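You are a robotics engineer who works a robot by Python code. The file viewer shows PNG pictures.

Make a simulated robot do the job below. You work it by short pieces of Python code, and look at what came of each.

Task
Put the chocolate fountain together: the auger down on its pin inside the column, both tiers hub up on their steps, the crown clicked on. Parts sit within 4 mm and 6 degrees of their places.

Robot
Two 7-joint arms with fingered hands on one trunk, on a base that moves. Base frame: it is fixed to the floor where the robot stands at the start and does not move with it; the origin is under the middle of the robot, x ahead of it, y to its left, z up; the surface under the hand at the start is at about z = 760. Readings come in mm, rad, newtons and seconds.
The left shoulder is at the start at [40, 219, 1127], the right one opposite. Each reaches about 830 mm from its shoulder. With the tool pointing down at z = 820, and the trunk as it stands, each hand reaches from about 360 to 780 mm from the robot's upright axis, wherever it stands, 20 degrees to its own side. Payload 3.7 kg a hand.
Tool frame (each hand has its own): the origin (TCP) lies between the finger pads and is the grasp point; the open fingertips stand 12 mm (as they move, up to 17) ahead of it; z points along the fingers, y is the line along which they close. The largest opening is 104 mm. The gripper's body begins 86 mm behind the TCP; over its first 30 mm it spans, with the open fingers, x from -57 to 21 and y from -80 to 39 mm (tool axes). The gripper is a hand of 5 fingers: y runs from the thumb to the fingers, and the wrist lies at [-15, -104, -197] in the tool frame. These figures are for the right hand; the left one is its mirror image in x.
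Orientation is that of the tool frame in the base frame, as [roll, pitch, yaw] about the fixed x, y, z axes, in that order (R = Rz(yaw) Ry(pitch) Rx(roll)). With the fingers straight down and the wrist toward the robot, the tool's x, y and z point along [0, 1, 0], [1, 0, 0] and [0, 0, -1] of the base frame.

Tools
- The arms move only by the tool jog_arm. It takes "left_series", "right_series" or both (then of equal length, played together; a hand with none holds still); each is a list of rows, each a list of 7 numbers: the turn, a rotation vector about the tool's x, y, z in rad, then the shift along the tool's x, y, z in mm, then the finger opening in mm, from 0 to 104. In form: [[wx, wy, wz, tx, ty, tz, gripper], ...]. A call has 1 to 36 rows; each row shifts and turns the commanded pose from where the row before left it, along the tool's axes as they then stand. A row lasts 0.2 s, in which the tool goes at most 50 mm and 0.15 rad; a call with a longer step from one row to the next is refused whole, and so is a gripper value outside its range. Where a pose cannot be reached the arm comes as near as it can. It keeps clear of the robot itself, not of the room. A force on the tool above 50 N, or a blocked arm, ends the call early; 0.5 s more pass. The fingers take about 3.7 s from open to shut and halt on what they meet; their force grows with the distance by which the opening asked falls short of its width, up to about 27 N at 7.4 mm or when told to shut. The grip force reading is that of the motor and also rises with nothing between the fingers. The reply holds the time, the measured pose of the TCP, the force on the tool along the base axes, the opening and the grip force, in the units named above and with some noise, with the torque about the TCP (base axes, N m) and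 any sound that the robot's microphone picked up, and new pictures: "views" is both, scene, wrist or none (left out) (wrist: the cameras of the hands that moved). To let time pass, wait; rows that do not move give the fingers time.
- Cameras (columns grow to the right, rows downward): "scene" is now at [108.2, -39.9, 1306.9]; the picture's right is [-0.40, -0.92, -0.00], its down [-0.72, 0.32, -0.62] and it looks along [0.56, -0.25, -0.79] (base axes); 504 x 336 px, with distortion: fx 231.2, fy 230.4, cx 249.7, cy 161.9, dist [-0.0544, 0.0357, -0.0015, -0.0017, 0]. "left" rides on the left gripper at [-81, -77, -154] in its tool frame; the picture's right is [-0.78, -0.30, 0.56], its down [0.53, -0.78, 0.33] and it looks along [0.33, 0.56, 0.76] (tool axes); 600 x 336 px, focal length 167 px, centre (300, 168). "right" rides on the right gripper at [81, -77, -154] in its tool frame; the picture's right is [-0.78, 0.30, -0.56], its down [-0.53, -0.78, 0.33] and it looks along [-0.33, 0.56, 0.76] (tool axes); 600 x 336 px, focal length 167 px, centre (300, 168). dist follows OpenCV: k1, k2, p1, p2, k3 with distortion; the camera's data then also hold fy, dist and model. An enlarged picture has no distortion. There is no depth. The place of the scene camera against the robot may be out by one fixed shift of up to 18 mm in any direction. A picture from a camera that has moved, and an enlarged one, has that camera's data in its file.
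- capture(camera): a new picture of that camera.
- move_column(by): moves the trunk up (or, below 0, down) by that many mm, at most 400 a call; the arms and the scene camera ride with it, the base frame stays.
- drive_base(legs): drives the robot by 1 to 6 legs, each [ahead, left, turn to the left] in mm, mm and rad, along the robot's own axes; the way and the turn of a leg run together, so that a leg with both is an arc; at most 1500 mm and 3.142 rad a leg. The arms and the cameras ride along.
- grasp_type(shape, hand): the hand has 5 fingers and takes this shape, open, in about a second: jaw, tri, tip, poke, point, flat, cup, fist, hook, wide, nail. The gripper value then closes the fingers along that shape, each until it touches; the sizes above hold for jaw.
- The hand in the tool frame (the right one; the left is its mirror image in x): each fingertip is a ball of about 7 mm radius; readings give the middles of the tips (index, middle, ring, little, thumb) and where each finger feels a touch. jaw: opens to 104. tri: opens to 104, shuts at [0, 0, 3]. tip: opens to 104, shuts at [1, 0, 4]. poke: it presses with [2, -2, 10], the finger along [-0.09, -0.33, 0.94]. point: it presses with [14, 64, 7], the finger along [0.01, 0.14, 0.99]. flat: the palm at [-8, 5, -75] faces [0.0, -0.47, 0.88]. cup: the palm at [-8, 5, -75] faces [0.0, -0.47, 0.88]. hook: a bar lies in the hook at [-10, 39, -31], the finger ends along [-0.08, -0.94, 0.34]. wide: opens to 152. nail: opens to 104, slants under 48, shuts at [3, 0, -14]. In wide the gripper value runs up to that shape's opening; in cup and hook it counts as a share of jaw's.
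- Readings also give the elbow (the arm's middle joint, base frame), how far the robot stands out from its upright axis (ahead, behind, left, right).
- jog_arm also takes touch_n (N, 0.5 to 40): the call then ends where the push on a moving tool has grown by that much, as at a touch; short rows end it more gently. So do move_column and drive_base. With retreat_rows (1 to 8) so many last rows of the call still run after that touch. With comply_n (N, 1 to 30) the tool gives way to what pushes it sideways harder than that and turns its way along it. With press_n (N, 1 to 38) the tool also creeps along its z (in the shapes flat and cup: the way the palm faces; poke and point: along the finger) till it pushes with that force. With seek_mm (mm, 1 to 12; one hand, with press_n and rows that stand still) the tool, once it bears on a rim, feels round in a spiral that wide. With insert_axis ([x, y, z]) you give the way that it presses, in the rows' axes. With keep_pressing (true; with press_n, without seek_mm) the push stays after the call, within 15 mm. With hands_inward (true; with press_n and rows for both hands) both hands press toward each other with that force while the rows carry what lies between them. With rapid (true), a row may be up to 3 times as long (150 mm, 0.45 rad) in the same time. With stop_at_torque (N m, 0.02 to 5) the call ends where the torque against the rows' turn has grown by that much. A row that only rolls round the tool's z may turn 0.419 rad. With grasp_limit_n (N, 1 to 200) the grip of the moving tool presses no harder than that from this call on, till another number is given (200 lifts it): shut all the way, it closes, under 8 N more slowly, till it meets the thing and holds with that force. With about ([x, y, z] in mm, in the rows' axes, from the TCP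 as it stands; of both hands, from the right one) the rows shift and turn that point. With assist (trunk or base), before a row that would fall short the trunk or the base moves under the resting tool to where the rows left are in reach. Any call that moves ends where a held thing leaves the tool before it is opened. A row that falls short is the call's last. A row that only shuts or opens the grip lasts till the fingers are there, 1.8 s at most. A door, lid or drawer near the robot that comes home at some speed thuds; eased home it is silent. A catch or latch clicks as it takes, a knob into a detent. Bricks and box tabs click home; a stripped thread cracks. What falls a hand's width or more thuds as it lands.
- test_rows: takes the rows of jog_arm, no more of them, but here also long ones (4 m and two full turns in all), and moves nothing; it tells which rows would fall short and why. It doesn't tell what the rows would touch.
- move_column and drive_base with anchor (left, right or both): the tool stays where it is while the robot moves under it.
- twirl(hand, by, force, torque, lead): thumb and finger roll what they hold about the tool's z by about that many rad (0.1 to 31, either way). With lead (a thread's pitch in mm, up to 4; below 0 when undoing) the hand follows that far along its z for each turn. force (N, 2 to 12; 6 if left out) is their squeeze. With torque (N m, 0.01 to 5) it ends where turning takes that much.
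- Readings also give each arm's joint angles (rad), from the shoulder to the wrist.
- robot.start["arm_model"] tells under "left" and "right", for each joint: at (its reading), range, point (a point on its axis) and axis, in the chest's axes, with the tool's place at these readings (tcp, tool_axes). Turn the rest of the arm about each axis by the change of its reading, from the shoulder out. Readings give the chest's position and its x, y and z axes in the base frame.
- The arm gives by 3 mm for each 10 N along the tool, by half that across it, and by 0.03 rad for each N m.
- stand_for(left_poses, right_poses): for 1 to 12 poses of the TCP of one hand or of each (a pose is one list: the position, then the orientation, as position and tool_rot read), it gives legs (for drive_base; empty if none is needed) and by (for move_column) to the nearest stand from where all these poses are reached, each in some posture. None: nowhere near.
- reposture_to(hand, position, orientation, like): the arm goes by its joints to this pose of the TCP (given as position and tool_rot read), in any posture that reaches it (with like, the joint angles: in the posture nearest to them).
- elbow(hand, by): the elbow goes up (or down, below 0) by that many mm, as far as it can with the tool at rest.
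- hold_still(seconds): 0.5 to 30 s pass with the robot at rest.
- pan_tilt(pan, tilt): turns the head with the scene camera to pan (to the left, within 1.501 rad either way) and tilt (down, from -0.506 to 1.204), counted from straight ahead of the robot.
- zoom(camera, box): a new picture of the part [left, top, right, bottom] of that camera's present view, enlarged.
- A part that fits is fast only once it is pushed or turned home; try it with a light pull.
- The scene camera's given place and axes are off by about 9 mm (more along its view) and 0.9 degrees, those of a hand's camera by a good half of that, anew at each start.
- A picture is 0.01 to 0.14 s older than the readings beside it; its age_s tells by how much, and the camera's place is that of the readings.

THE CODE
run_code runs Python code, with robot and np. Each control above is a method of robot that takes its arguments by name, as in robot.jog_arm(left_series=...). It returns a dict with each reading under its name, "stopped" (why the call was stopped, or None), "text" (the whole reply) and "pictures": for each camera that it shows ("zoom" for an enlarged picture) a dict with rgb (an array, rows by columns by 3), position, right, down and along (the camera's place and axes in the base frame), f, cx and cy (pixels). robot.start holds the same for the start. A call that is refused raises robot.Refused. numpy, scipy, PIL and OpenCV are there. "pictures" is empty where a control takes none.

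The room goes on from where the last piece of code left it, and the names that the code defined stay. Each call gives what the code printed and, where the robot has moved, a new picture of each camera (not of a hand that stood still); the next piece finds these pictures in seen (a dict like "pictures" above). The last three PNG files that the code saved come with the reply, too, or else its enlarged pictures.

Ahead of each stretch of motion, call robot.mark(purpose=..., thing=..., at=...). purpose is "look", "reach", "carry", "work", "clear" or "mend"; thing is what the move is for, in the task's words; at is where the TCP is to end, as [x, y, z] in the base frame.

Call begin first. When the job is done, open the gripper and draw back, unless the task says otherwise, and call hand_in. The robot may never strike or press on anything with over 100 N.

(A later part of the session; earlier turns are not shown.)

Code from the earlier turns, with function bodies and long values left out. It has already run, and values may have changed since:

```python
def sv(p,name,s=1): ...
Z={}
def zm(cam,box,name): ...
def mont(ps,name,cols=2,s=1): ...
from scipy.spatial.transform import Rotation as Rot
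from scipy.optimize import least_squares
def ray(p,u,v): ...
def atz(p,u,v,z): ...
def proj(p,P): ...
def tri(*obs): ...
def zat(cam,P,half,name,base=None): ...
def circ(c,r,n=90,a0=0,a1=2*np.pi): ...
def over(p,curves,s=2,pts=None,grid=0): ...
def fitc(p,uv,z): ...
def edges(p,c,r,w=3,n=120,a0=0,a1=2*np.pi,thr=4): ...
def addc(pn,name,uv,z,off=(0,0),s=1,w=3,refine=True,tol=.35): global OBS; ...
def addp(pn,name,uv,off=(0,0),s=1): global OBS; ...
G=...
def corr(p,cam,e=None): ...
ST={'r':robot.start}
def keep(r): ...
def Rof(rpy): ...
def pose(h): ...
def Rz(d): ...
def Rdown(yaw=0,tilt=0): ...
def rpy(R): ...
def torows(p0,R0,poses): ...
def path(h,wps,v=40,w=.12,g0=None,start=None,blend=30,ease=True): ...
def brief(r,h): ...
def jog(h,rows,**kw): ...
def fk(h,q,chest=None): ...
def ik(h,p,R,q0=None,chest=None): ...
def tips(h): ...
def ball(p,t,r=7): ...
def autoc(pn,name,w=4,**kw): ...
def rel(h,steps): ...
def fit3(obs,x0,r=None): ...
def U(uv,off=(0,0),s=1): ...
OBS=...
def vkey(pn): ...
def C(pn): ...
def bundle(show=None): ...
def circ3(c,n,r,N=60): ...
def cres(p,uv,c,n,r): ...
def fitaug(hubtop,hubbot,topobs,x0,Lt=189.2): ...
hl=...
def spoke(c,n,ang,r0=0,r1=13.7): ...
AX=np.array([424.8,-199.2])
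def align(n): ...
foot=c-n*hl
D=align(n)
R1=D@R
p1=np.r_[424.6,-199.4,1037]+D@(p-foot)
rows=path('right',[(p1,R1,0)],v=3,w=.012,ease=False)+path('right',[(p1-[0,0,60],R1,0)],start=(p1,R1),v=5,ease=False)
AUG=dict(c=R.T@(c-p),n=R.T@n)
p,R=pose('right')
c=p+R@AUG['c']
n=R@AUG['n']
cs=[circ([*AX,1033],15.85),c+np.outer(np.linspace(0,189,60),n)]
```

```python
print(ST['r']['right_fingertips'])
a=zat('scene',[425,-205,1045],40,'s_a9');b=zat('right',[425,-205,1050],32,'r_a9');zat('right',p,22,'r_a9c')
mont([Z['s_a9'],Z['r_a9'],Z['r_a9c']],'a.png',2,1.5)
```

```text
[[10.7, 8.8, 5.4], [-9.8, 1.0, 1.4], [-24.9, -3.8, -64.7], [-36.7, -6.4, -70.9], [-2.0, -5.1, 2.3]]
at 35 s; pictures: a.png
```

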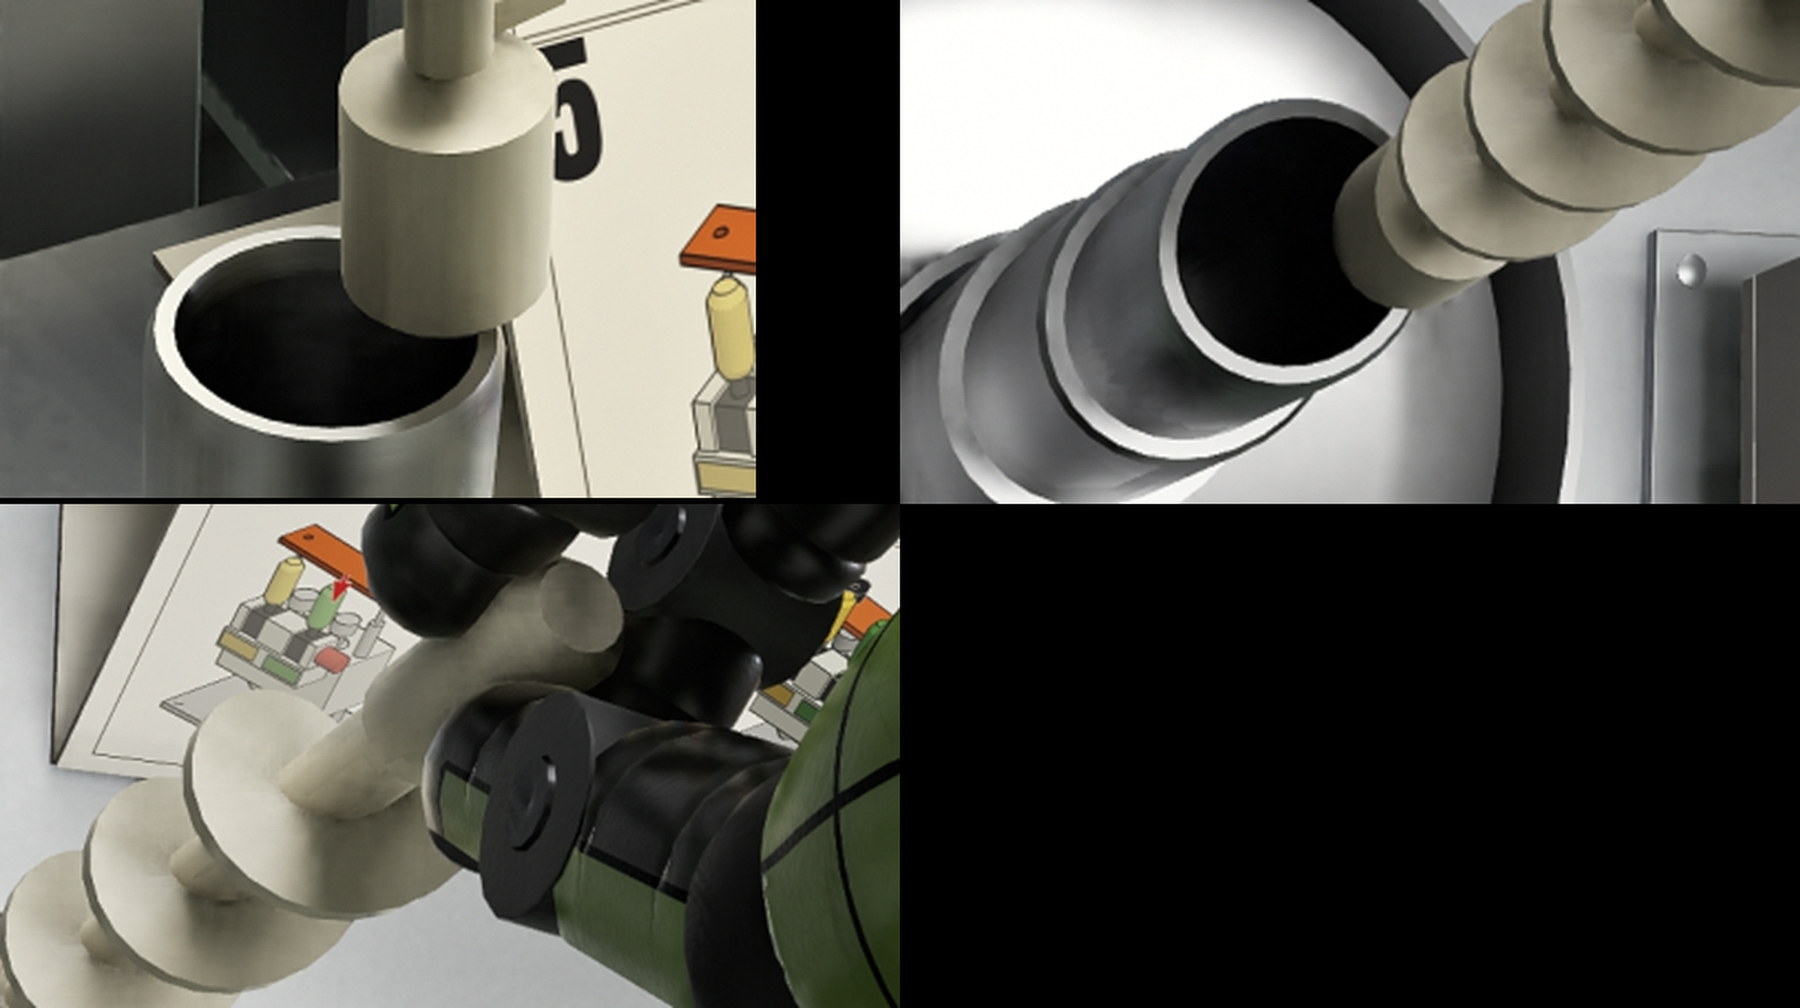

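```python
c,n,hl2=fitaug([(C('s_a9'),U([(339,94),(559,88),(448,154),(380,141),(522,137),(380,42)],s=1.5)),(C('r_a9'),U([(1376,195),(1397,252),(1458,279)],(900,0),1.5))],
 [(C('s_a9'),U([(445,337),(375,319),(520,318)],s=1.5)),(C('r_a9'),U([(1334,225),(1356,283),(1410,309),(1350,176)],(900,0),1.5))],
 [(C('r_a9c'),U((581,606),(0,504),1.5))],[423,-210,1060,0,0,23])
for k in ['s_a9','r_a9']:
    uv=U([(174,328),(478,337),(328,426),(225,402),(435,400),(300,239)],s=1.5) if k[0]=='s' else U([(1177,250),(1205,330),(1285,366),(1365,337),(1300,116),(1215,160)],(900,0),1.5)
    print(k,fitc(C(k),uv,1033)[:2])
p,R=pose('right');print('top in tool',R.T@(c+n*189.2-p))
a=zat('scene',[425,-205,1045],40,'s_a10');print(np.abs(a['rgb'].astype(int)-Z['s_a9']['rgb']).mean())
sv(over(C('s_a10'),[circ3(c,n,11),circ3(c-n*hl,n,11)]+[spoke(c+n*6.7,n,a_) for a_ in (-100,-90,-80,-70)],2),'a.png')
```

```text
hubtop [ 428.29 -212.94 1055.95] n [0.007, 0.064, 0.998] hub len 22.34983654441461 foot [ 428.13 -214.38 1033.65] top [ 429.59 -200.75 1244.75] res 1.007936702591227
s_a9 (array([ 424.64, -199.14, 1033.  ]), np.float64(15.762739528138162))
r_a9 (array([ 426.08, -198.03, 1033.  ]), np.float64(15.882991296887255))
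top in tool [ 2.28  8.06 -7.54]
0.8312037833875183
at 35 s; pictures: a.png
```

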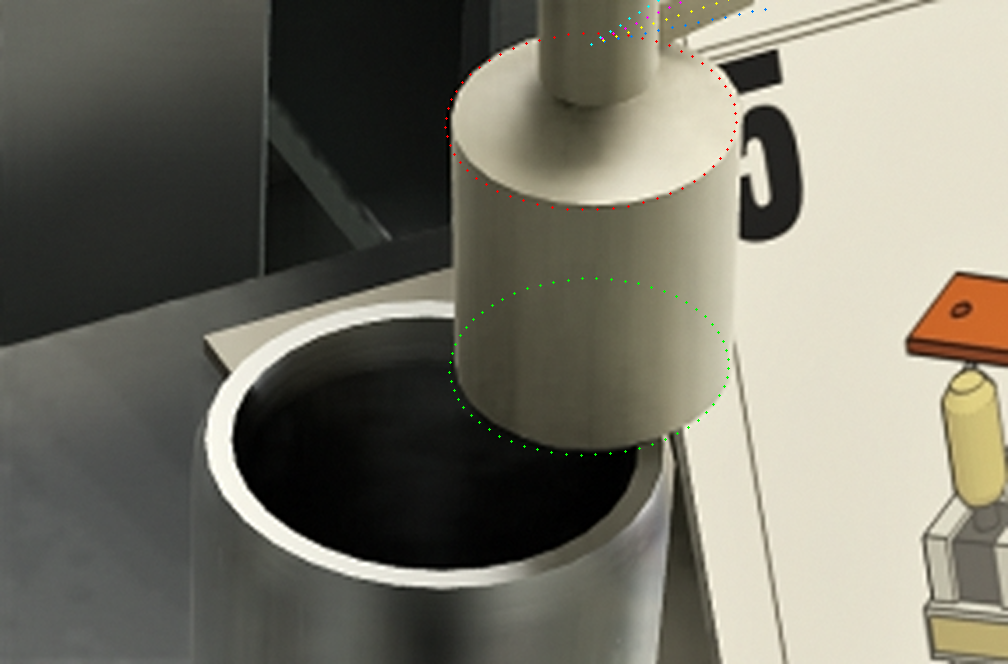

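```python
robot.mark(purpose='mend',thing='auger',at=[418,-198,1240])
p,R=pose('right');foot=c-n*hl
D=align(n);R1=D@R;p1=np.r_[425.2,-198.8,1037]+D@(p-foot)
AUG=dict(c=R.T@(c-p),n=R.T@n)
pu=p+[0,0,3]
rows=torows(p,R,[(pu,R,0)])+path('right',[(p1,R1,0)],start=(pu,R),v=5,w=.03,ease=False)
r=jog('right',rows);print(r['right_fingertips'])
p,R=pose('right');c=p+R@AUG['c'];n=R@AUG['n'];print(c-n*hl,n)
bs=robot.capture(camera='scene')['pictures']['scene'];br=robot.capture(camera='right')['pictures']['right']
zat('scene',[425,-200,1045],40,'s_a9',bs);zat('right',[425,-200,1050],32,'r_a9',br);zat('right',p,22,'r_a9c',br)
cs=[circ([*AX,1033],15.85),circ3(c,n,11),circ3(c-n*hl,n,11),c+np.outer(np.linspace(0,189,60),n)]
mont([over(C(k),cs,1.5) for k in ['s_a9','r_a9','r_a9c']],'a.png',2)
```

```text
t 36.6 stopped None
   position [417.6, -196.9, 1241.7]
   tool_rot [3.047, -0.129, 1.229]
   contact_force [-0.1, 0.0, -0.1]
   wrist_torque [0.02, 0.01, 0.0]
   gripper_width 0.1
   gripper_force 9.8
   joint angles [2.403, 0.829, -1.508, 1.902, 1.604, -1.792, 1.408]
   right_touch [[5.6, 8.4, 4.3], None, None, None, [-1.9, -0.9, 2.8]]
   right joints allow a turn about the tool's z of [1.745, -2.618]
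   chest [2.3, 0.2, 1126.8] base [-3.9, 0.9, -0.001]
[[9.5, 11.1, 5.6], [-9.8, 1.0, 1.4], [-24.9, -3.8, -64.7], [-36.7, -6.4, -70.9], [0.3, -6.0, 1.8]]
[ 423.5  -199.77 1038.23] [0.01 0.01 1.  ]
at 37 s; pictures: scene, right, a.png
```

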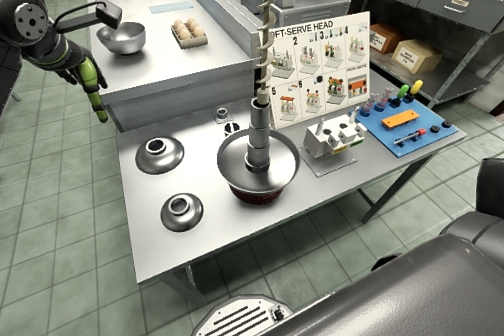

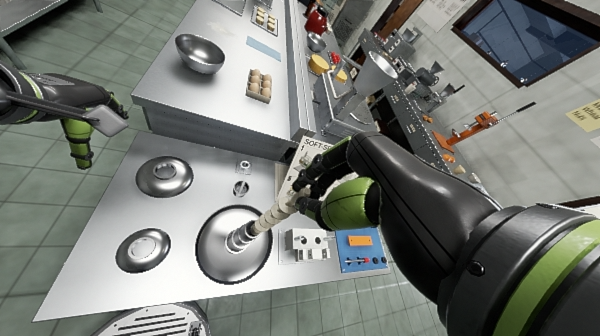

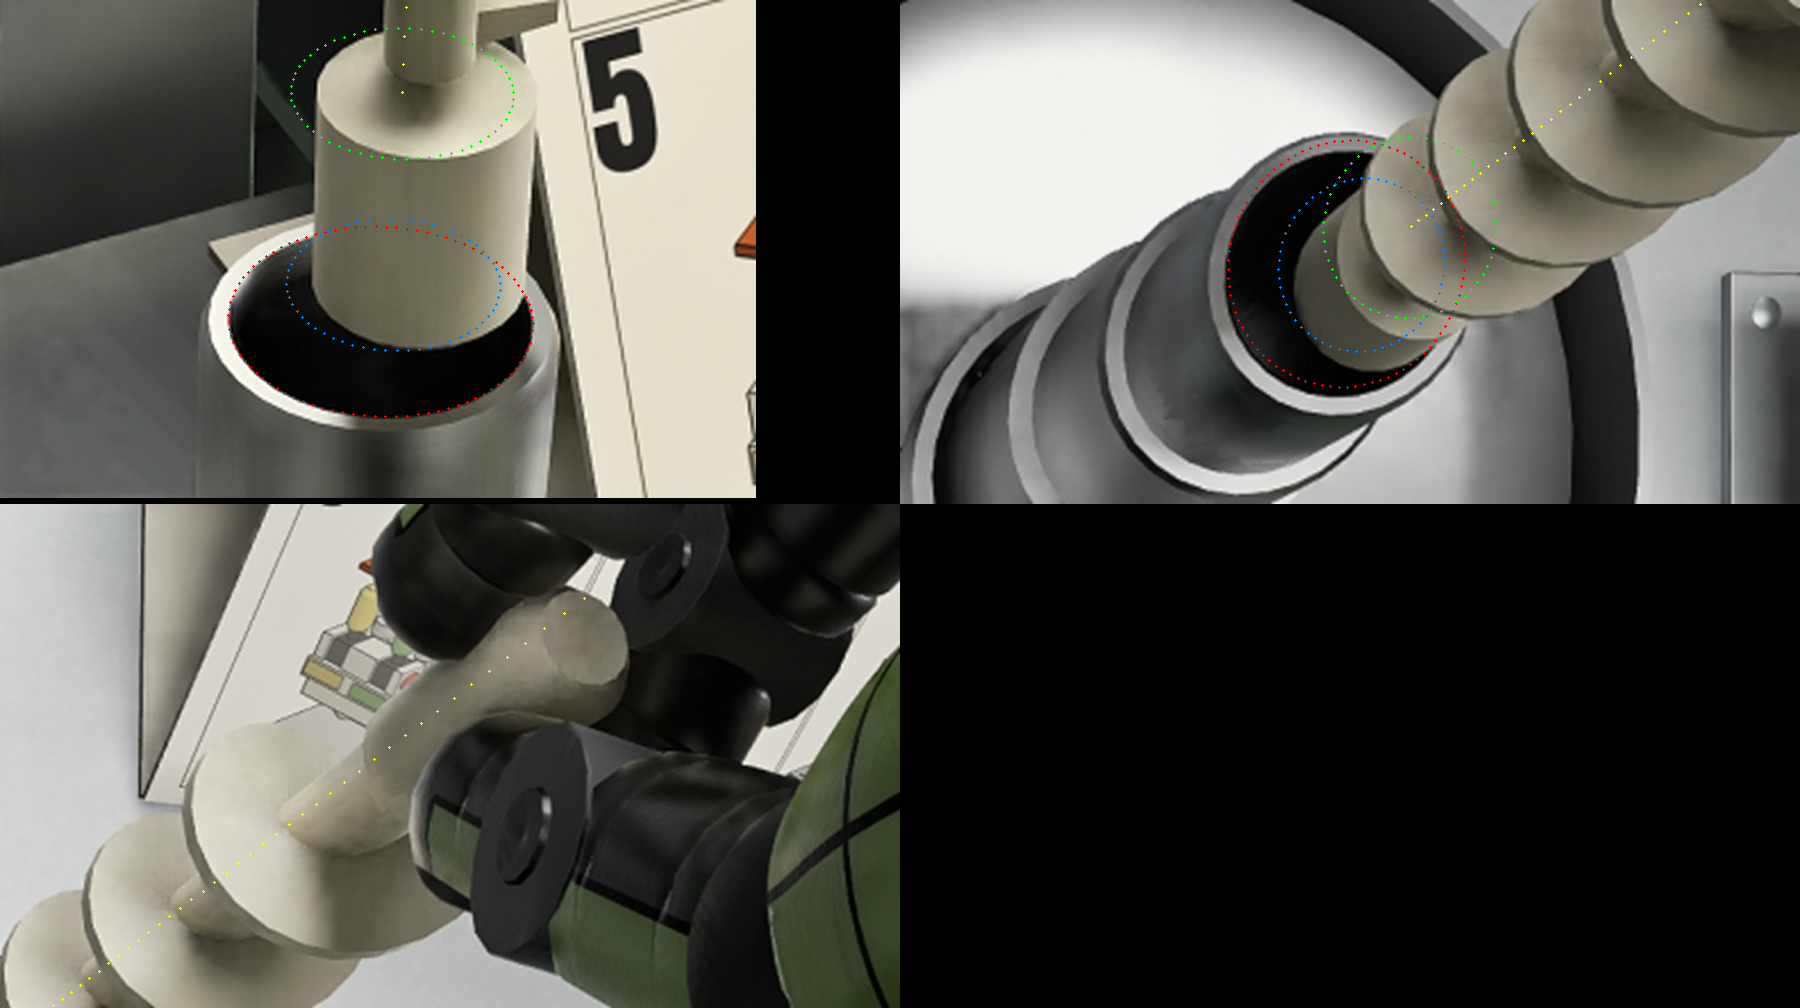

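```python
robot.mark(purpose='carry',thing='auger',at=[420,-195,1046])
r=jog('right',rel('right',[([1.8,2.0,-2],0),([.5,.5,-4],0)]+[([0,0,-5],0)]*14),touch_n=3);print(r['right_fingertips'])
p,R=pose('right');c=p+R@AUG['c'];n=R@AUG['n'];print(c-n*hl,n)
zat('right',p-[0,0,30],45,'r_a9b');zat('scene',[425,-199,1090],100,'s_a9b',bs)
cs=[circ([*AX,1033],15.85),np.r_[AX,1033]+np.outer(np.linspace(0,150,60),[0,0,1])]
mont([over(C(k),cs,1.5) for k in ['s_a9b','r_a9b']],'a.png',2)
```

```text
t 40.2 stopped None
   position [421.2, -195.1, 1164.1]
   tool_rot [3.047, -0.129, 1.229]
   contact_force [-0.2, -0.9, -0.4]
   wrist_torque [-0.03, 0.03, 0.0]
   gripper_width 0.1
   gripper_force 9.7
   joint angles [2.302, 0.906, -1.574, 2.117, 1.51, -1.691, 1.548]
   right_touch [[5.6, 8.5, 3.7], None, None, None, [-2.2, -1.4, 3.1]]
   right joints allow a turn about the tool's z of [2.094, -3.84]
   chest [2.4, 0.1, 1126.4] base [-3.9, 0.9, -0.001]
[[9.5, 11.1, 5.6], [-9.8, 1.0, 1.4], [-24.9, -3.8, -64.7], [-36.7, -6.4, -70.9], [0.3, -6.0, 1.8]]
[ 427.1  -197.97  960.63] [0.01 0.01 1.  ]
at 40 s; pictures: scene, right, a.png
```

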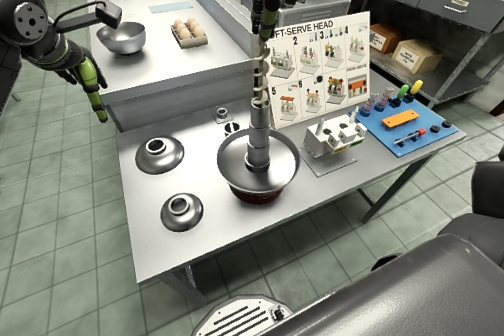

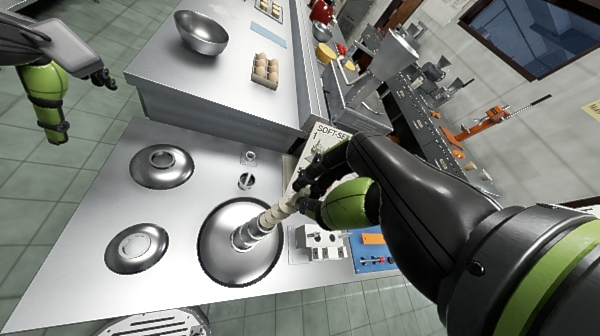

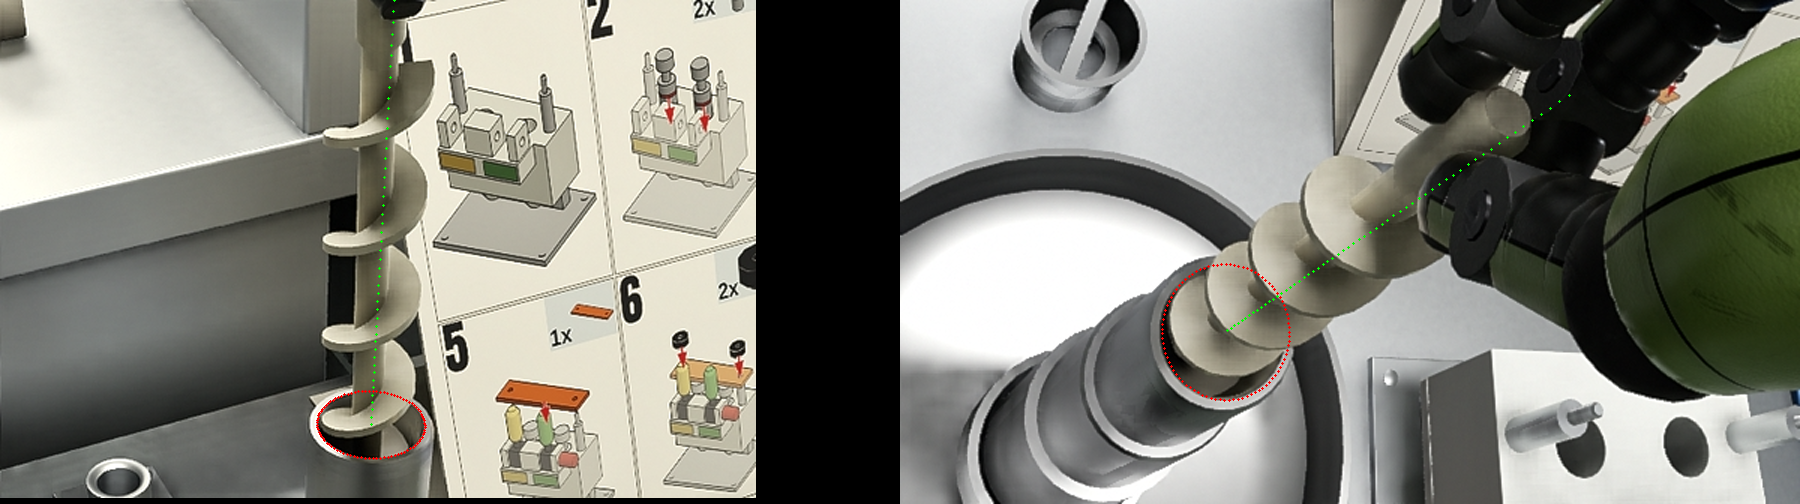

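```python
r=jog('right',rel('right',[([-.25,-.5,-5],0)]*4+[([0,0,-5],0)]*16+[([0,0,-3],0)]*7),touch_n=3);print(r['right_fingertips'])
p,R=pose('right');c=p+R@AUG['c'];n=R@AUG['n'];print(c-n*hl,n)
zat('right',p-[0,0,10],32,'r_a9b');zat('scene',[425,-199,1045],40,'s_a9b',bs)
cs=[circ([*AX,1033],15.85),np.r_[AX,1033]+np.outer(np.linspace(0,30,7),[0,0,1])]
mont([over(C(k),cs,1.5) for k in ['s_a9b','r_a9b']],'a.png',2)
```

```text
t 46.7 stopped stopped in row 27 (right hand): the force on the tool changed by as much as was asked; the commanded pose now lies on the row's line, as far along as the tool got
   position [420.1, -195.3, 1046.1]
   tool_rot [3.047, -0.129, 1.229]
   contact_force [0.6, -1.0, 1.0]
   wrist_torque [-0.01, 0.0, -0.02]
   gripper_width 0.1
   gripper_force 13.7
   joint angles [2.093, 0.984, -1.71, 2.361, 1.23, -1.569, 1.747]
   right_touch [[8.0, 9.4, 4.8], [-4.3, 2.9, 5.2], None, None, [0.6, -1.2, 3.2]]
   right joints allow a turn about the tool's z of [1.92, -4.363]
   stopped in row 27 (right hand) the force on the tool changed by as much as was asked; the commanded pose now lies on the row's line, as far along as the tool got
   chest [2.2, -0.0, 1126.5] base [-3.9, 0.9, -0.001]
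[[10.7, 10.7, 6.8], [-9.0, -0.9, 2.2], [-24.9, -3.8, -64.7], [-36.7, -6.4, -70.9], [1.3, -6.0, 2.0]]
[ 426.   -198.17  842.63] [0.01 0.01 1.  ]
at 47 s; pictures: scene, right, a.png
```

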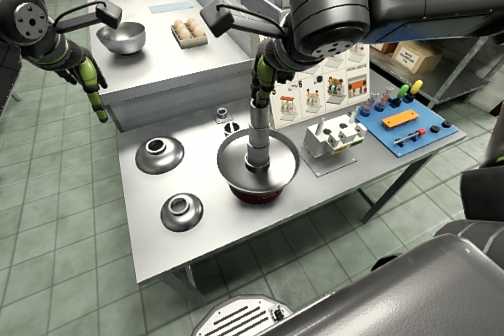

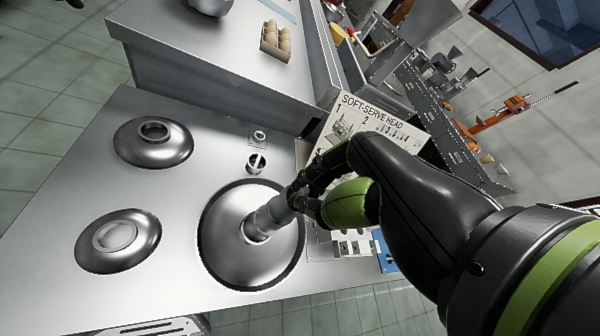

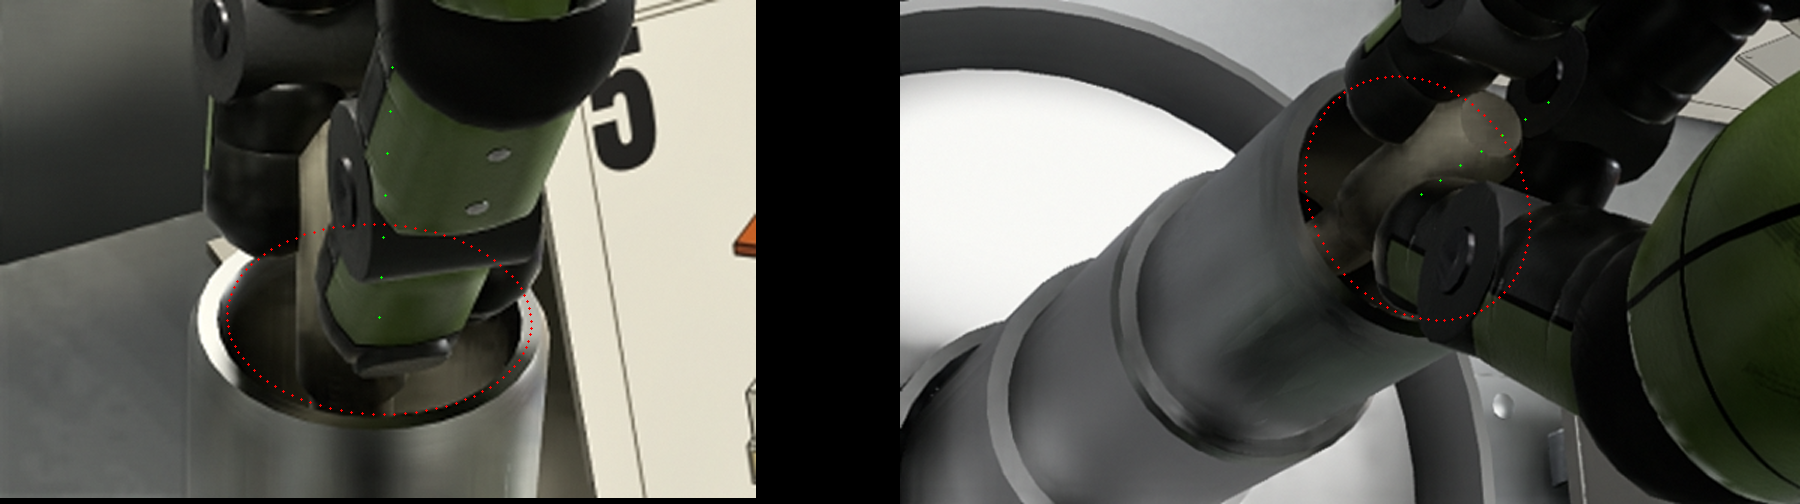

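```python
def zr(p,uv,cxy,z0):
    f=lambda x:np.linalg.norm(np.array([atz(p,u,v,x[0]) for u,v in uv])[:,:2]-cxy,axis=1)-x[1]
    s=least_squares(f,[z0,25]);return s.x,round(float(np.abs(s.fun).max()),2)
cx=G['crown'][:2]
print('waist',zr(C('r_crown2'),U([(1430,222),(1500,256),(1580,266),(1650,250),(1684,205)],(1200,0)),cx,780))
print('bottom',zr(C('r_crown2'),U([(1460,266),(1520,296),(1595,307),(1670,289),(1701,248)],(1200,0)),cx,762))
print('waist L',zr(C('l_crown'),U([(1335,545),(1380,582),(1450,592),(1530,574)],(1200,336)),cx,780))
print('bottom L',zr(C('l_crown'),U([(1308,552),(1345,603),(1435,622),(1530,596)],(1200,336)),cx,762))
print('far hub base',zr(C('s_far'),U([(130,595),(180,640),(245,650),(350,615),(420,525)],(0,336)),G['far'][:2],790),zr(C('r_far'),U([(770,515),(880,605),(1000,630),(1060,610)],(600,336)),G['far'][:2],790))
print('far bore low',zr(C('l_far'),U([(1404,505),(1430,443),(1495,418),(1550,437),(1420,550)],(1200,336)),G['far'][:2],790))
print('near hub base',zr(C('s_near'),U([(172,235),(205,271),(250,280),(330,250),(377,172)]),G['near'][:2],790))
print('near bore low',zr(C('r_near2'),U([(207,180),(240,125),(325,101),(420,130)]),G['near'][:2],790))
p,R=pose('right')
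for yaw in (55,65,75):
    rows=path('right',[(p+[0,0,45],R,30),([560,-205,1040],Rdown(yaw-25),65),([614.4,-201.4,930],Rdown(yaw),82),([614.4,-201.4,830],Rdown(yaw),82),([614.4,-201.4,783],Rdown(yaw),82)],g0=26,v=32,blend=25)
    print(yaw,len(rows),robot.test_rows(right_series=rows)['text'])
    q,e,el=ik('right',np.array([614.4,-201.4,783]),Rdown(yaw),np.array([1.2,.6,-1.1,.9,1.2,-1,-1]));print(q,e,fk('right',q)[2][3:])
```

```text
waist (array([778.76,  24.67]), 0.59)
bottom (array([761.45,  24.51]), 0.23)
waist L (array([775.5 ,  22.77]), 0.16)
bottom L (array([761.04,  24.84]), 0.08)
far hub base (array([795.05,  29.09]), 0.5) (array([792.8 ,  27.44]), 0.21)
far bore low (array([792.44,  22.32]), 0.3)
near hub base (array([788.23,  24.75]), 0.38)
near bore low (array([790.23,  17.91]), 0.46)
55 20 every row is in reach
right fingertips at the last pose, as now bent (base frame): [[612.0, -186.0, 777.0], [621.0, -206.0, 781.0], [632.0, -219.0, 848.0], [641.0, -227.0, 854.0], [610.0, -204.0, 781.0]]
[ 1.02  0.56 -0.95  1.02  1.45 -1.06 -0.75] 0.0012919695212791045 [array([ 283.46, -371.36,  991.9 ]), array([ 377.7 , -358.24,  981.19]), array([ 566.73, -295.54,  980.32]), array([ 585.73, -268.48,  936.41])]
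65 21 every row is in reach
right fingertips at the last pose, as now bent (base frame): [[609.0, -186.0, 777.0], [621.0, -204.0, 780.0], [635.0, -215.0, 847.0], [645.0, -222.0, 853.0], [611.0, -205.0, 780.0]]
[ 1.06  0.5  -0.94  0.88  1.54 -1.17 -1.01] 0.0030750605437244306 [array([ 295.71, -355.59,  997.57]), array([ 390.43, -349.81,  984.75]), array([ 583.81, -302.38,  980.32]), array([ 597.81, -272.44,  936.41])]
75 22 every row is in reach
right fingertips at the last pose, as now bent (base frame): [[607.0, -187.0, 777.0], [622.0, -203.0, 781.0], [637.0, -211.0, 848.0], [648.0, -216.0, 854.0], [612.0, -205.0, 781.0]]
[ 1.12  0.43 -0.93  0.7   1.59 -1.28 -1.27] 0.0084637260047188 [array([ 310.99, -334.21, 1007.98]), array([ 405.31, -336.54,  991.6 ]), array([ 601.81, -306.15,  980.33]), array([ 610.39, -274.24,  936.41])]
at 47 s; pictures: scene
```

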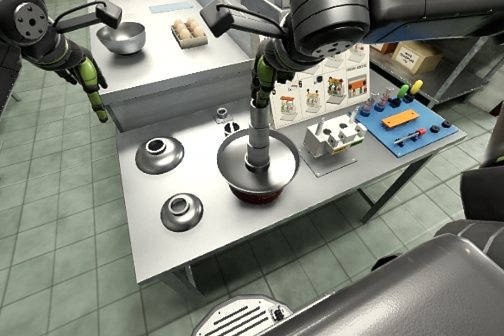

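```python
jt=tri((C('s_f2'),*U((338,657),(0,470),1.4)),(C('r_f2'),*U((1296,715),(840,470),1.4)));ji=tri((C('s_f1'),*U((258,180),(0,0),1.4)),(C('r_f1'),*U((1278,35),(840,0),1.4)))
print('thumb joint',jt,jt[0]-G['f2']);print('index joint',ji,ji[0]-G['f1'])
print(ST['r']['right_elbow'])
a=zm('scene',[0,0,130,130],'s_lh');b=zm('scene',[190,0,380,130],'s_rh');mont([a,b],'a.png',2,1.7)
```

```text
thumb joint (array([ 458.62, -545.6 ,  958.07]), [0.1, 0.1]) [-8.06  9.15 23.58]
index joint (array([ 542.52, -538.53,  950.93]), [0.4, 0.4]) [ 4.97  8.58 14.58]
[208.8, -470.4, 1217.4]
at 47 s; pictures: a.png
```

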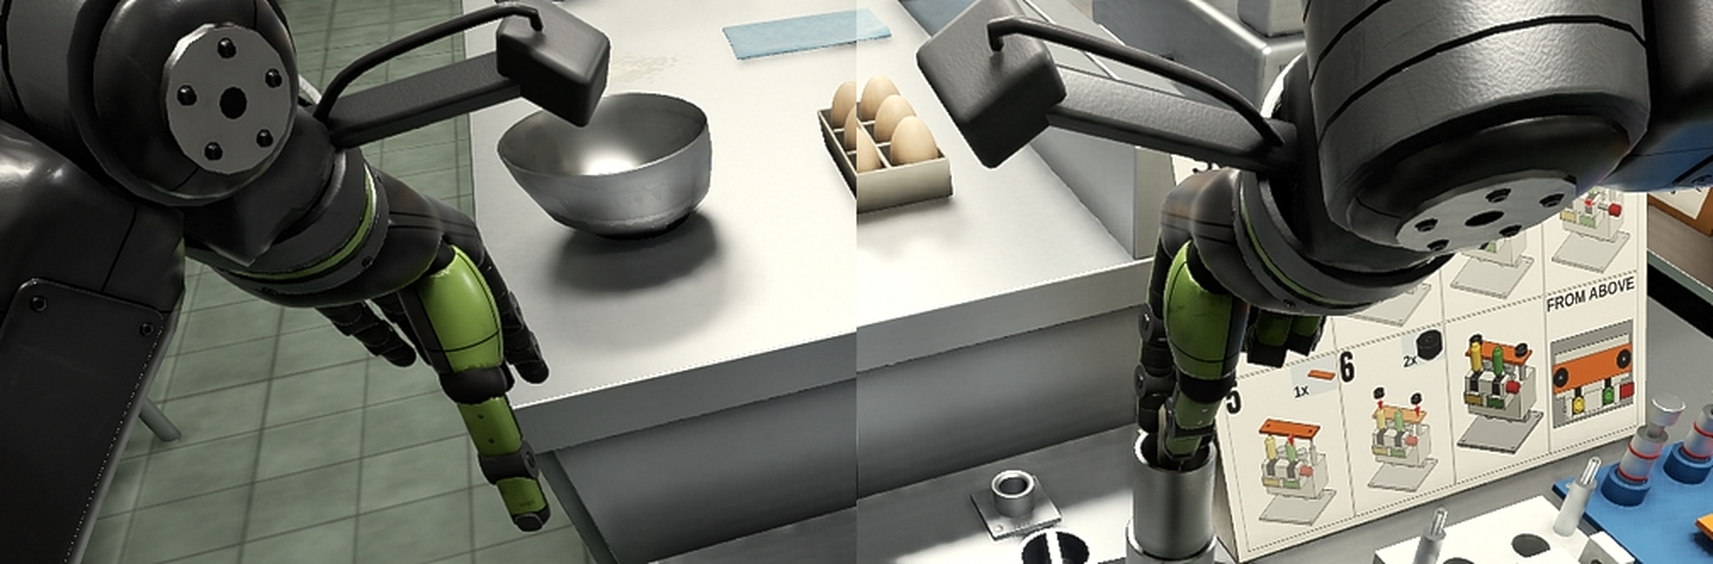

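```python
p,R=pose('right')
robot.mark(purpose='clear',thing='auger',at=[float(x) for x in p+[0,0,40]])
rows=rel('right',[([0,0,0],26)])+rel('right',[([0,0,8],26),([0,0,16],28),([0,0,16],32)])
r=jog('right',rows,grasp_limit_n=200)
robot.mark(purpose='reach',thing='crown',at=[614.4,-201.4,783])
rows=path('right',[([520,-205,1075],Rdown(20),58),([612,-201.4,960],Rdown(62),82),([614.4,-201.4,845],Rdown(62),82)],g0=32,v=32,blend=40)
print(robot.test_rows(right_series=rows)['text'])
r=jog('right',rows);print(r['right_elbow'])
zat('scene',[425,-199,1040],35,'s_top3');zat('right',G['crown'][:3],45,'r_crown6')
cs=[circ([*AX,1033],15.85),circ([*AX,1054.5],4.3,20),circ(G['crown_in'][:3],25.3)]
mont([over(C(k),cs,1.5) for k in ['s_top3','r_crown6']],'a.png',2)
```

```text
t 49.4 stopped None
   position [419.9, -194.5, 1085.7]
   tool_rot [3.047, -0.129, 1.229]
   contact_force [-0.4, -0.4, 0.4]
   wrist_torque [0.01, -0.04, 0.03]
   gripper_width 32.0
   gripper_force 0.0
   joint angles [2.155, 0.967, -1.641, 2.297, 1.34, -1.614, 1.682]
   right joints allow a turn about the tool's z of [1.92, -4.363]
   chest [2.3, 0.1, 1126.5] base [-3.9, 0.9, -0.001]
every row is in reach
right fingertips at the last pose, as now bent (base frame): [[618.0, -178.0, 841.0], [632.0, -185.0, 841.0], [633.0, -220.0, 901.0], [642.0, -226.0, 907.0], [603.0, -223.0, 842.0]]
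t 53.5 stopped None
   position [613.6, -200.6, 845.5]
   tool_rot [3.137, -0.002, 2.648]
   contact_force [-0.9, 0.8, -0.2]
   wrist_torque [-0.01, 0.0, 0.01]
   gripper_width 81.1
   gripper_force 0.1
   joint angles [1.41, 0.656, -1.55, 1.058, 1.976, -0.958, -0.855]
   right joints allow a turn about the tool's z of [2.967, -0.524]
   chest [4.6, -1.0, 1126.7] base [-3.9, 0.9, -0.001]
[300.4, -397.8, 1081.0]
at 53 s; pictures: scene, right, a.png
```

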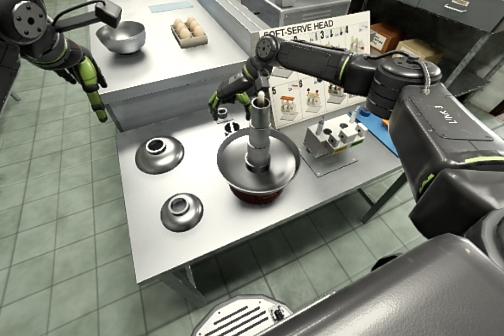

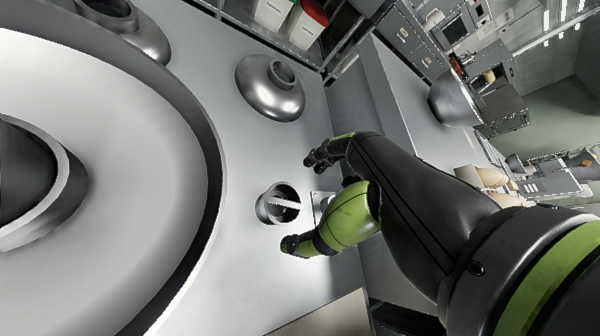

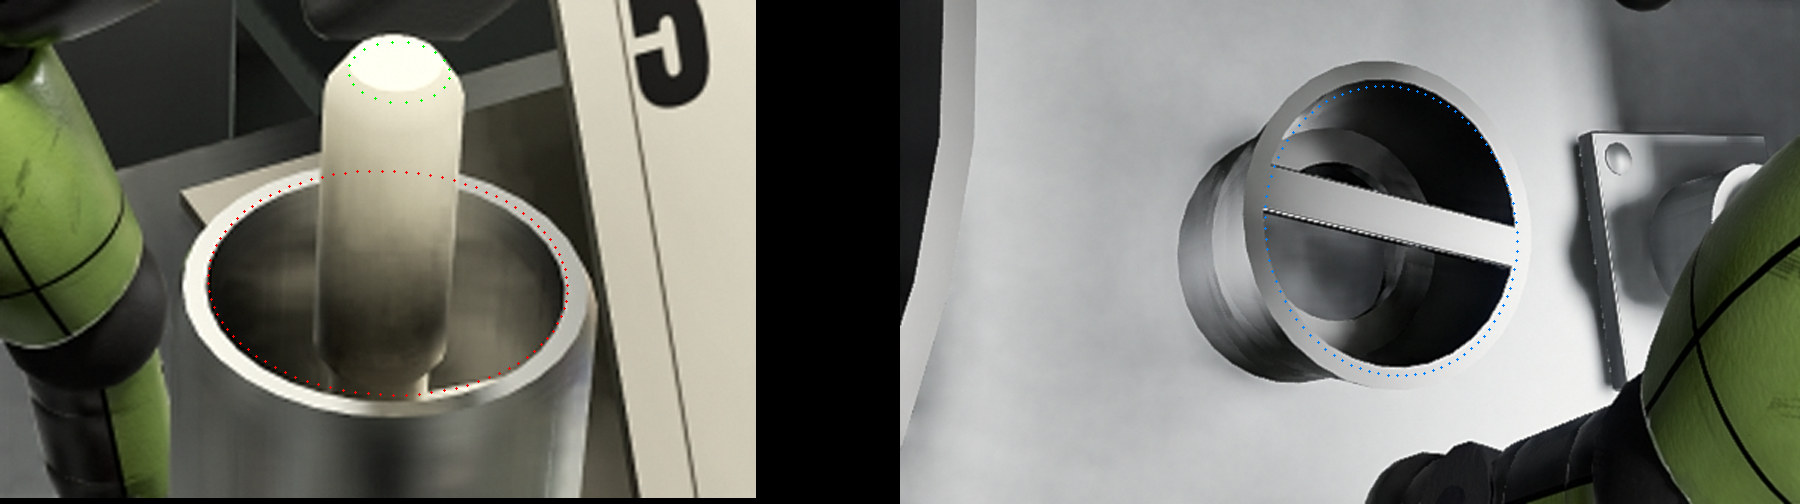

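```python
addc('r_crown6','crown_in',[(1263,215),(1516,235),(1380,79),(1395,367)],803.7,(900,0),1.5)
addp('r_crown6','screw',(1619,158),(900,0),1.5)
zat('right',G['far'][:3],45,'r_far4');autoc('r_far4','far_in',9)
OBS=[o for o in OBS if not(o[0]=='r_aug' and o[3]=='augtop')]
bundle(['crown_in','far_in','near_in','collar','far','near','f1','f2'])
zat('right',G['far'][:3]-[0,0,20],85,'r_far5')
mont([over(C('r_far4'),[circ(G['far_in'][:3],G['far_in'][3])],1.5),over(C('r_far5'),[],1.5)],'a.png')
```

```text
r_crown6 crown_in [ 619.16 -198.38  803.7 ] 26.16 108
r_far4 far_in [637.8   43.76 807.52] 23.94 113
collar [ 423.73 -198.51  866.57   31.84] [0.84 0.73 1.93 0.14]
crown_in [ 613.37 -200.63  803.7    25.31] [0.78 0.77 1.84 0.07]
f1 [ 536.98 -546.83  936.16] [1.02 0.98 1.73]
f2 [ 465.91 -554.46  934.39] [0.84 0.94 1.58]
far [631.11  32.61 807.58  28.14] [0.95 0.9  1.95 0.1 ]
far_in [631.22  32.65 807.45  23.06] [0.91 0.89 1.92 0.07]
near [414.26  17.46 801.66  24.67] [0.81 0.85 1.92 0.1 ]
near_in [414.05  17.33 801.96  19.55] [0.81 0.86 1.94 0.09]
{'s': array([-6.25,  7.09, -8.32,  5.08,  9.09,  0.04]), 'r': array([-5.1 ,  2.23,  3.65, -3.59, -1.1 ,  0.81]), 'l': array([-0.55,  4.08, -1.91, -0.32, -5.6 ,  1.34])} 21.866344014245765
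[('s_aug', 'card', 0.7), ('r_aug', 'card', 0.52), ('s_tiers', 'far_rim', 0.6)]
at 53 s; pictures: a.png
```

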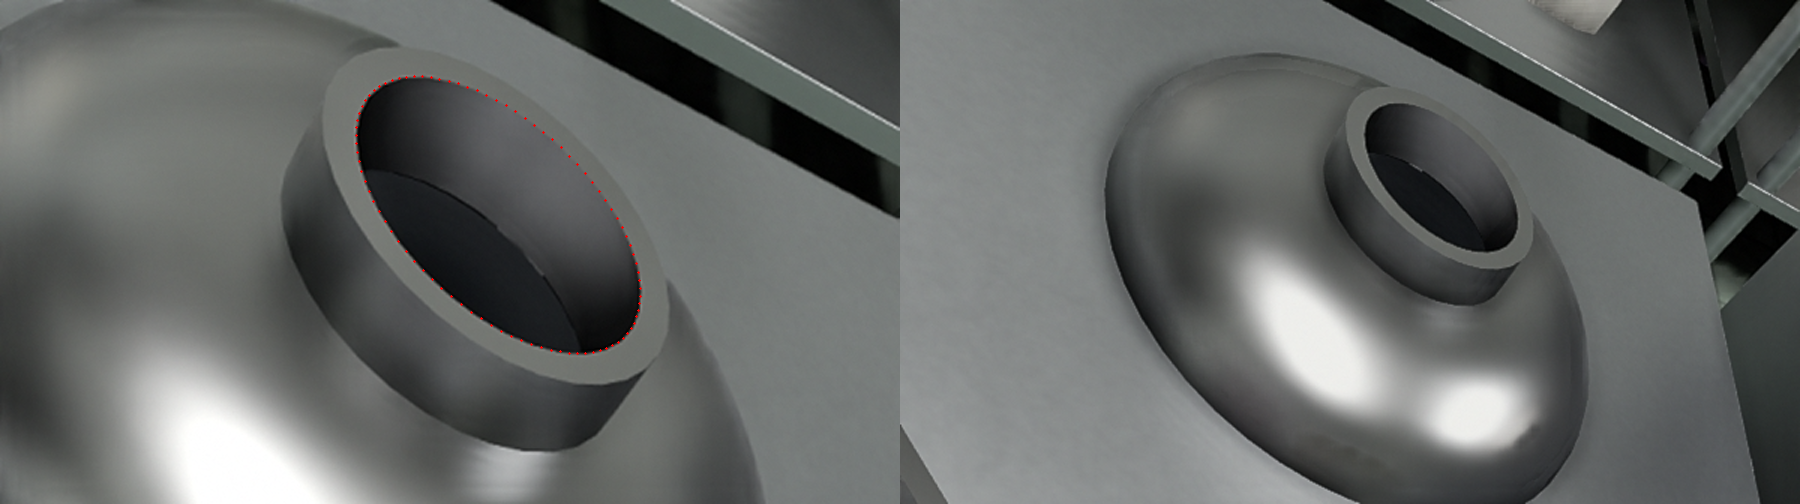

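```python
AX=np.array(G['collar'][:2]);print(AX)
rows=path('right',[([613.4,-200.6,783],Rdown(62),72)],g0=80,v=20)
r=jog('right',rows);print(r['right_elbow'])
p,R=pose('right');d=np.array([613.4,-200.6,782.5])-p;print(d)
if r['stopped'] is None and np.linalg.norm(d)<5:
    r=jog('right',rel('right',[(d*.7,66),([0,0,0],30),([0,0,0],30),([0,0,0],30)]),grasp_limit_n=15);print(r['right_fingertips'])
zat('right',G['crown'][:3]-[0,0,10],48,'r_crown7');zat('scene',G['crown'][:3],55,'s_crown7')
cs=[circ(G['crown_in'][:3],25.3)]
mont([over(C(k),cs,1.5) for k in ['s_crown7','r_crown7']],'a.png',2)
```

```text
[ 423.73 -198.51]
t 55.1 stopped None
   position [614.1, -203.0, 782.0]
   tool_rot [3.14, 0.0, 2.654]
   contact_force [-0.6, 0.5, 0.1]
   wrist_torque [0.0, 0.01, -0.02]
   gripper_width 74.7
   gripper_force 0.1
   joint angles [1.283, 0.602, -1.515, 0.955, 1.969, -0.901, -0.963]
   right joints allow a turn about the tool's z of [0.349, -0.349]
   chest [4.6, -1.0, 1126.8] base [-3.9, 0.9, -0.001]
[302.2, -380.1, 1054.6]
[-0.7  2.4  0.5]
t 57.1 stopped None
   position [613.9, -201.3, 783.2]
   tool_rot [3.141, 0.002, 2.654]
   contact_force [0.4, -0.1, 1.4]
   wrist_torque [0.01, 0.0, 0.01]
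   gripper_width 41.4
   gripper_force 15.3
   joint angles [1.283, 0.602, -1.515, 0.958, 1.965, -0.899, -0.96]
   left_mean force [-0.1, 0.15, -0.04]
   right_mean force [-0.17, -0.15, 0.04]
   right_touch [[8.0, 22.9, 2.8], [-5.9, 22.0, 3.5], None, None, [0.6, -25.8, 2.0]]
   right joints allow a turn about the tool's z of [0.349, -0.349]
   chest [4.6, -0.9, 1126.8] base [-3.9, 0.9, -0.001]
[[10.1, 26.6, 3.0], [-9.2, 25.7, 2.8], [-25.1, -6.4, -62.5], [-36.3, -6.3, -67.5], [0.0, -30.6, 2.8]]
at 57 s; pictures: scene, right, a.png
```

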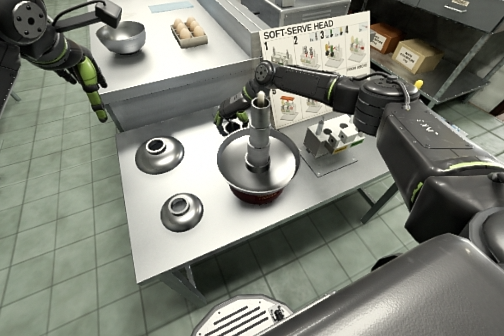

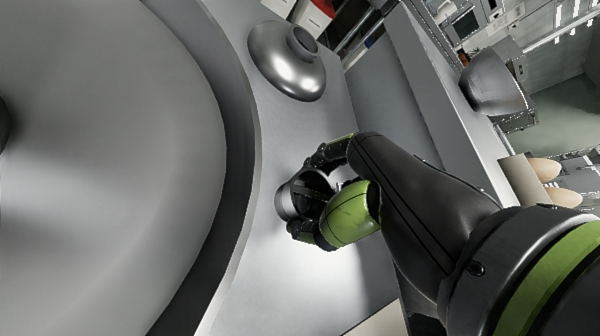

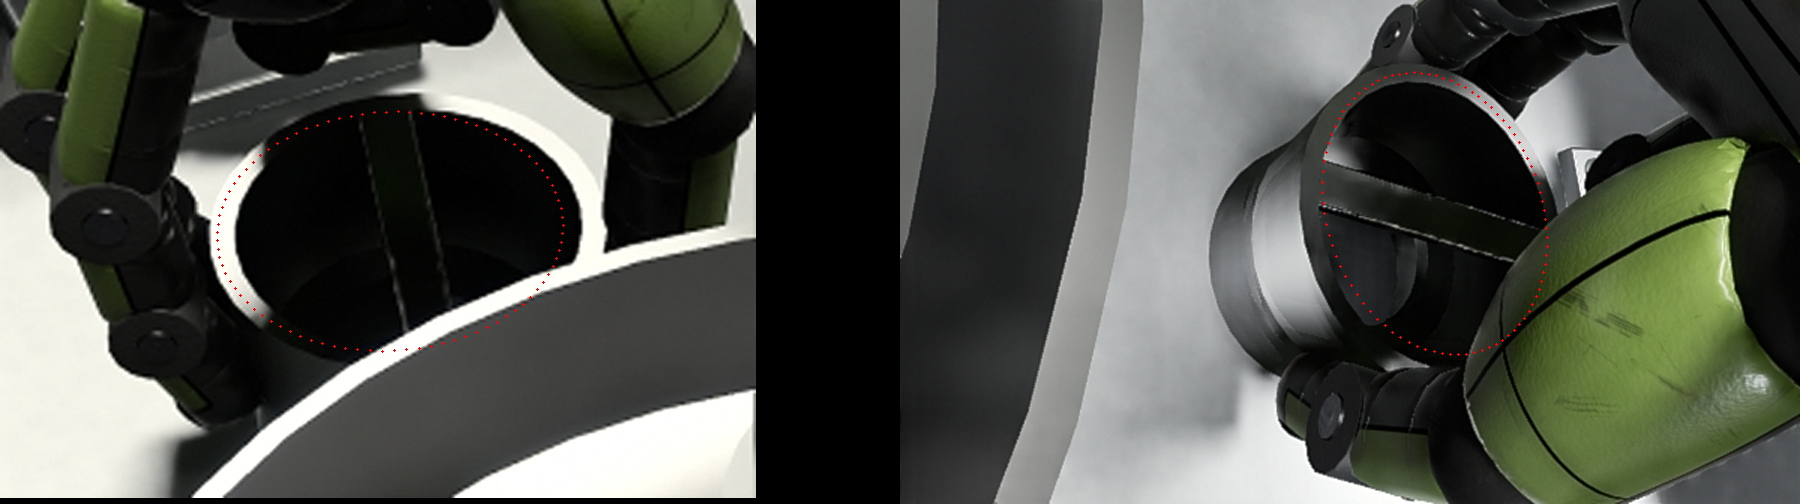

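```python
robot.mark(purpose='carry',thing='crown',at=[490,-385,1085])
p,R=pose('right')
rows=path('right',[(p+[0,0,170],Rdown(62),30),([565,-280,1060],Rdown(56),30),([490,-385,1085],Rdown(50),30)],v=32,blend=45)
t=robot.test_rows(right_series=rows)['text'];print(t)
if t.startswith('every'): r=jog('right',rows);print(r['right_fingertips'])
for yaw in (-20,0,20,40):
    q=None
    for P in ([631,33,803],[631,33,900],[424,-198,1110],[424,-198,935],[414,17,797]):
        q,e,el=ik('left',np.array(P),Rdown(yaw,-50),q);print(yaw,P,q,round(e,1),el)
```

```text
every row is in reach
right fingertips at the last pose, as now bent (base frame): [[499.0, -357.0, 1081.0], [513.0, -370.0, 1082.0], [504.0, -405.0, 1148.0], [513.0, -412.0, 1153.0], [470.0, -407.0, 1082.0]]
t 60.7 stopped None
   position [487.3, -384.4, 1085.4]
   tool_rot [3.139, -0.002, 2.45]
   contact_force [-0.2, -0.4, -0.6]
   wrist_torque [-0.01, 0.02, -0.03]
   gripper_width 41.3
   gripper_force 14.8
   joint angles [1.866, 1.208, -1.443, 1.403, 1.997, -1.457, -0.609]
   right_touch [[8.3, 23.5, 2.7], [-5.9, 22.0, 3.3], None, None, [0.5, -25.9, 2.3]]
   right joints allow a turn about the tool's z of [3.316, -1.047]
   chest [1.8, -2.4, 1124.0] base [-3.9, 0.9, -0.001]
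[[10.1, 26.6, 3.0], [-9.2, 25.7, 2.8], [-24.7, -5.2, -65.5], [-37.2, -6.2, -71.0], [0.0, -30.6, 2.8]]
-20 [631, 33, 803] [ 0.91  0.17 -0.5   0.72  1.45 -1.04 -0.15] 0.0 [298.91 263.72 945.8 ]
-20 [631, 33, 900] [ 1.02  0.3  -0.67  0.97  1.52 -1.06  0.15] 0.0 [308.64 301.71 976.48]
-20 [424, -198, 1110] [ 1.48  0.17 -1.13  1.75  1.14 -1.05  1.53] 0.0 [ 355.14  254.27 1102.88]
-20 [424, -198, 935] [ 1.09  0.22 -1.27  1.77  0.81 -0.84  1.47] 0.0 [320.55 268.16 983.63]
-20 [414, 17, 797] [ 0.68  0.81 -1.15  1.88  1.26 -0.48  0.72] 0.0 [193.06 434.44 948.82]
0 [631, 33, 803] [ 0.73  0.32 -0.66  1.18  1.12 -0.72  0.54] 0.0 [255.64 306.25 908.22]
0 [631, 33, 900] [ 0.9   0.43 -0.76  1.36  1.1  -0.83  0.82] 0.0 [278.87 338.16 952.45]
0 [424, -198, 1110] [ 1.54  0.11 -1.2   1.88  0.82 -1.3   2.05] 0.0 [ 357.5   234.67 1121.74]
0 [424, -198, 935] [ 0.99  0.13 -1.27  1.91  0.34 -1.18  1.92] 0.0 [308.75 240.5  956.24]
0 [414, 17, 797] [ 0.44  0.76 -1.    2.07  0.39 -0.64  1.54] 0.0 [151.89 425.26 910.87]
20 [631, 33, 803] [ 0.61  0.3  -0.67  1.42  0.41 -0.73  1.31] 0.0 [229.12 299.9  882.48]
20 [631, 33, 900] [ 0.78  0.38 -0.73  1.59  0.49 -0.95  1.44] 0.0 [261.87 324.34 923.14]
20 [424, -198, 1110] [ 1.69 -0.02 -1.33  1.88  0.73 -1.6   2.47] 0.0 [ 354.22  192.21 1165.44]
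20 [424, -198, 935] [ 0.93 -0.04 -1.31  1.91  0.04 -1.56  2.17] 0.0 [296.46 187.73 939.25]
20 [414, 17, 797] [ 0.16  0.54 -0.83  2.18 -0.08 -0.97  1.77] 0.0 [ 98.   368.49 850.56]
40 [631, 33, 803] [ 0.55  0.18 -0.69  1.5  -0.13 -0.96  1.81] 0.0 [217.2  262.48 864.42]
40 [631, 33, 900] [ 0.71  0.23 -0.71  1.66  0.02 -1.22  1.78] 0.0 [255.07 276.75 897.93]
40 [424, -198, 1110] [ 1.9  -0.19 -1.48  1.74  0.89 -1.79  2.84] 0.0 [ 329.96  137.48 1226.91]
40 [424, -198, 935] [ 0.77 -0.27 -1.27  1.76 -0.31 -1.84  2.21] 0.0 [253.92 116.76 912.51]
40 [414, 17, 797] [ 0.01  0.27 -0.8   2.17 -0.52 -1.22  1.89] 0.0 [ 56.07 287.78 814.88]
at 61 s; pictures: scene, right
```

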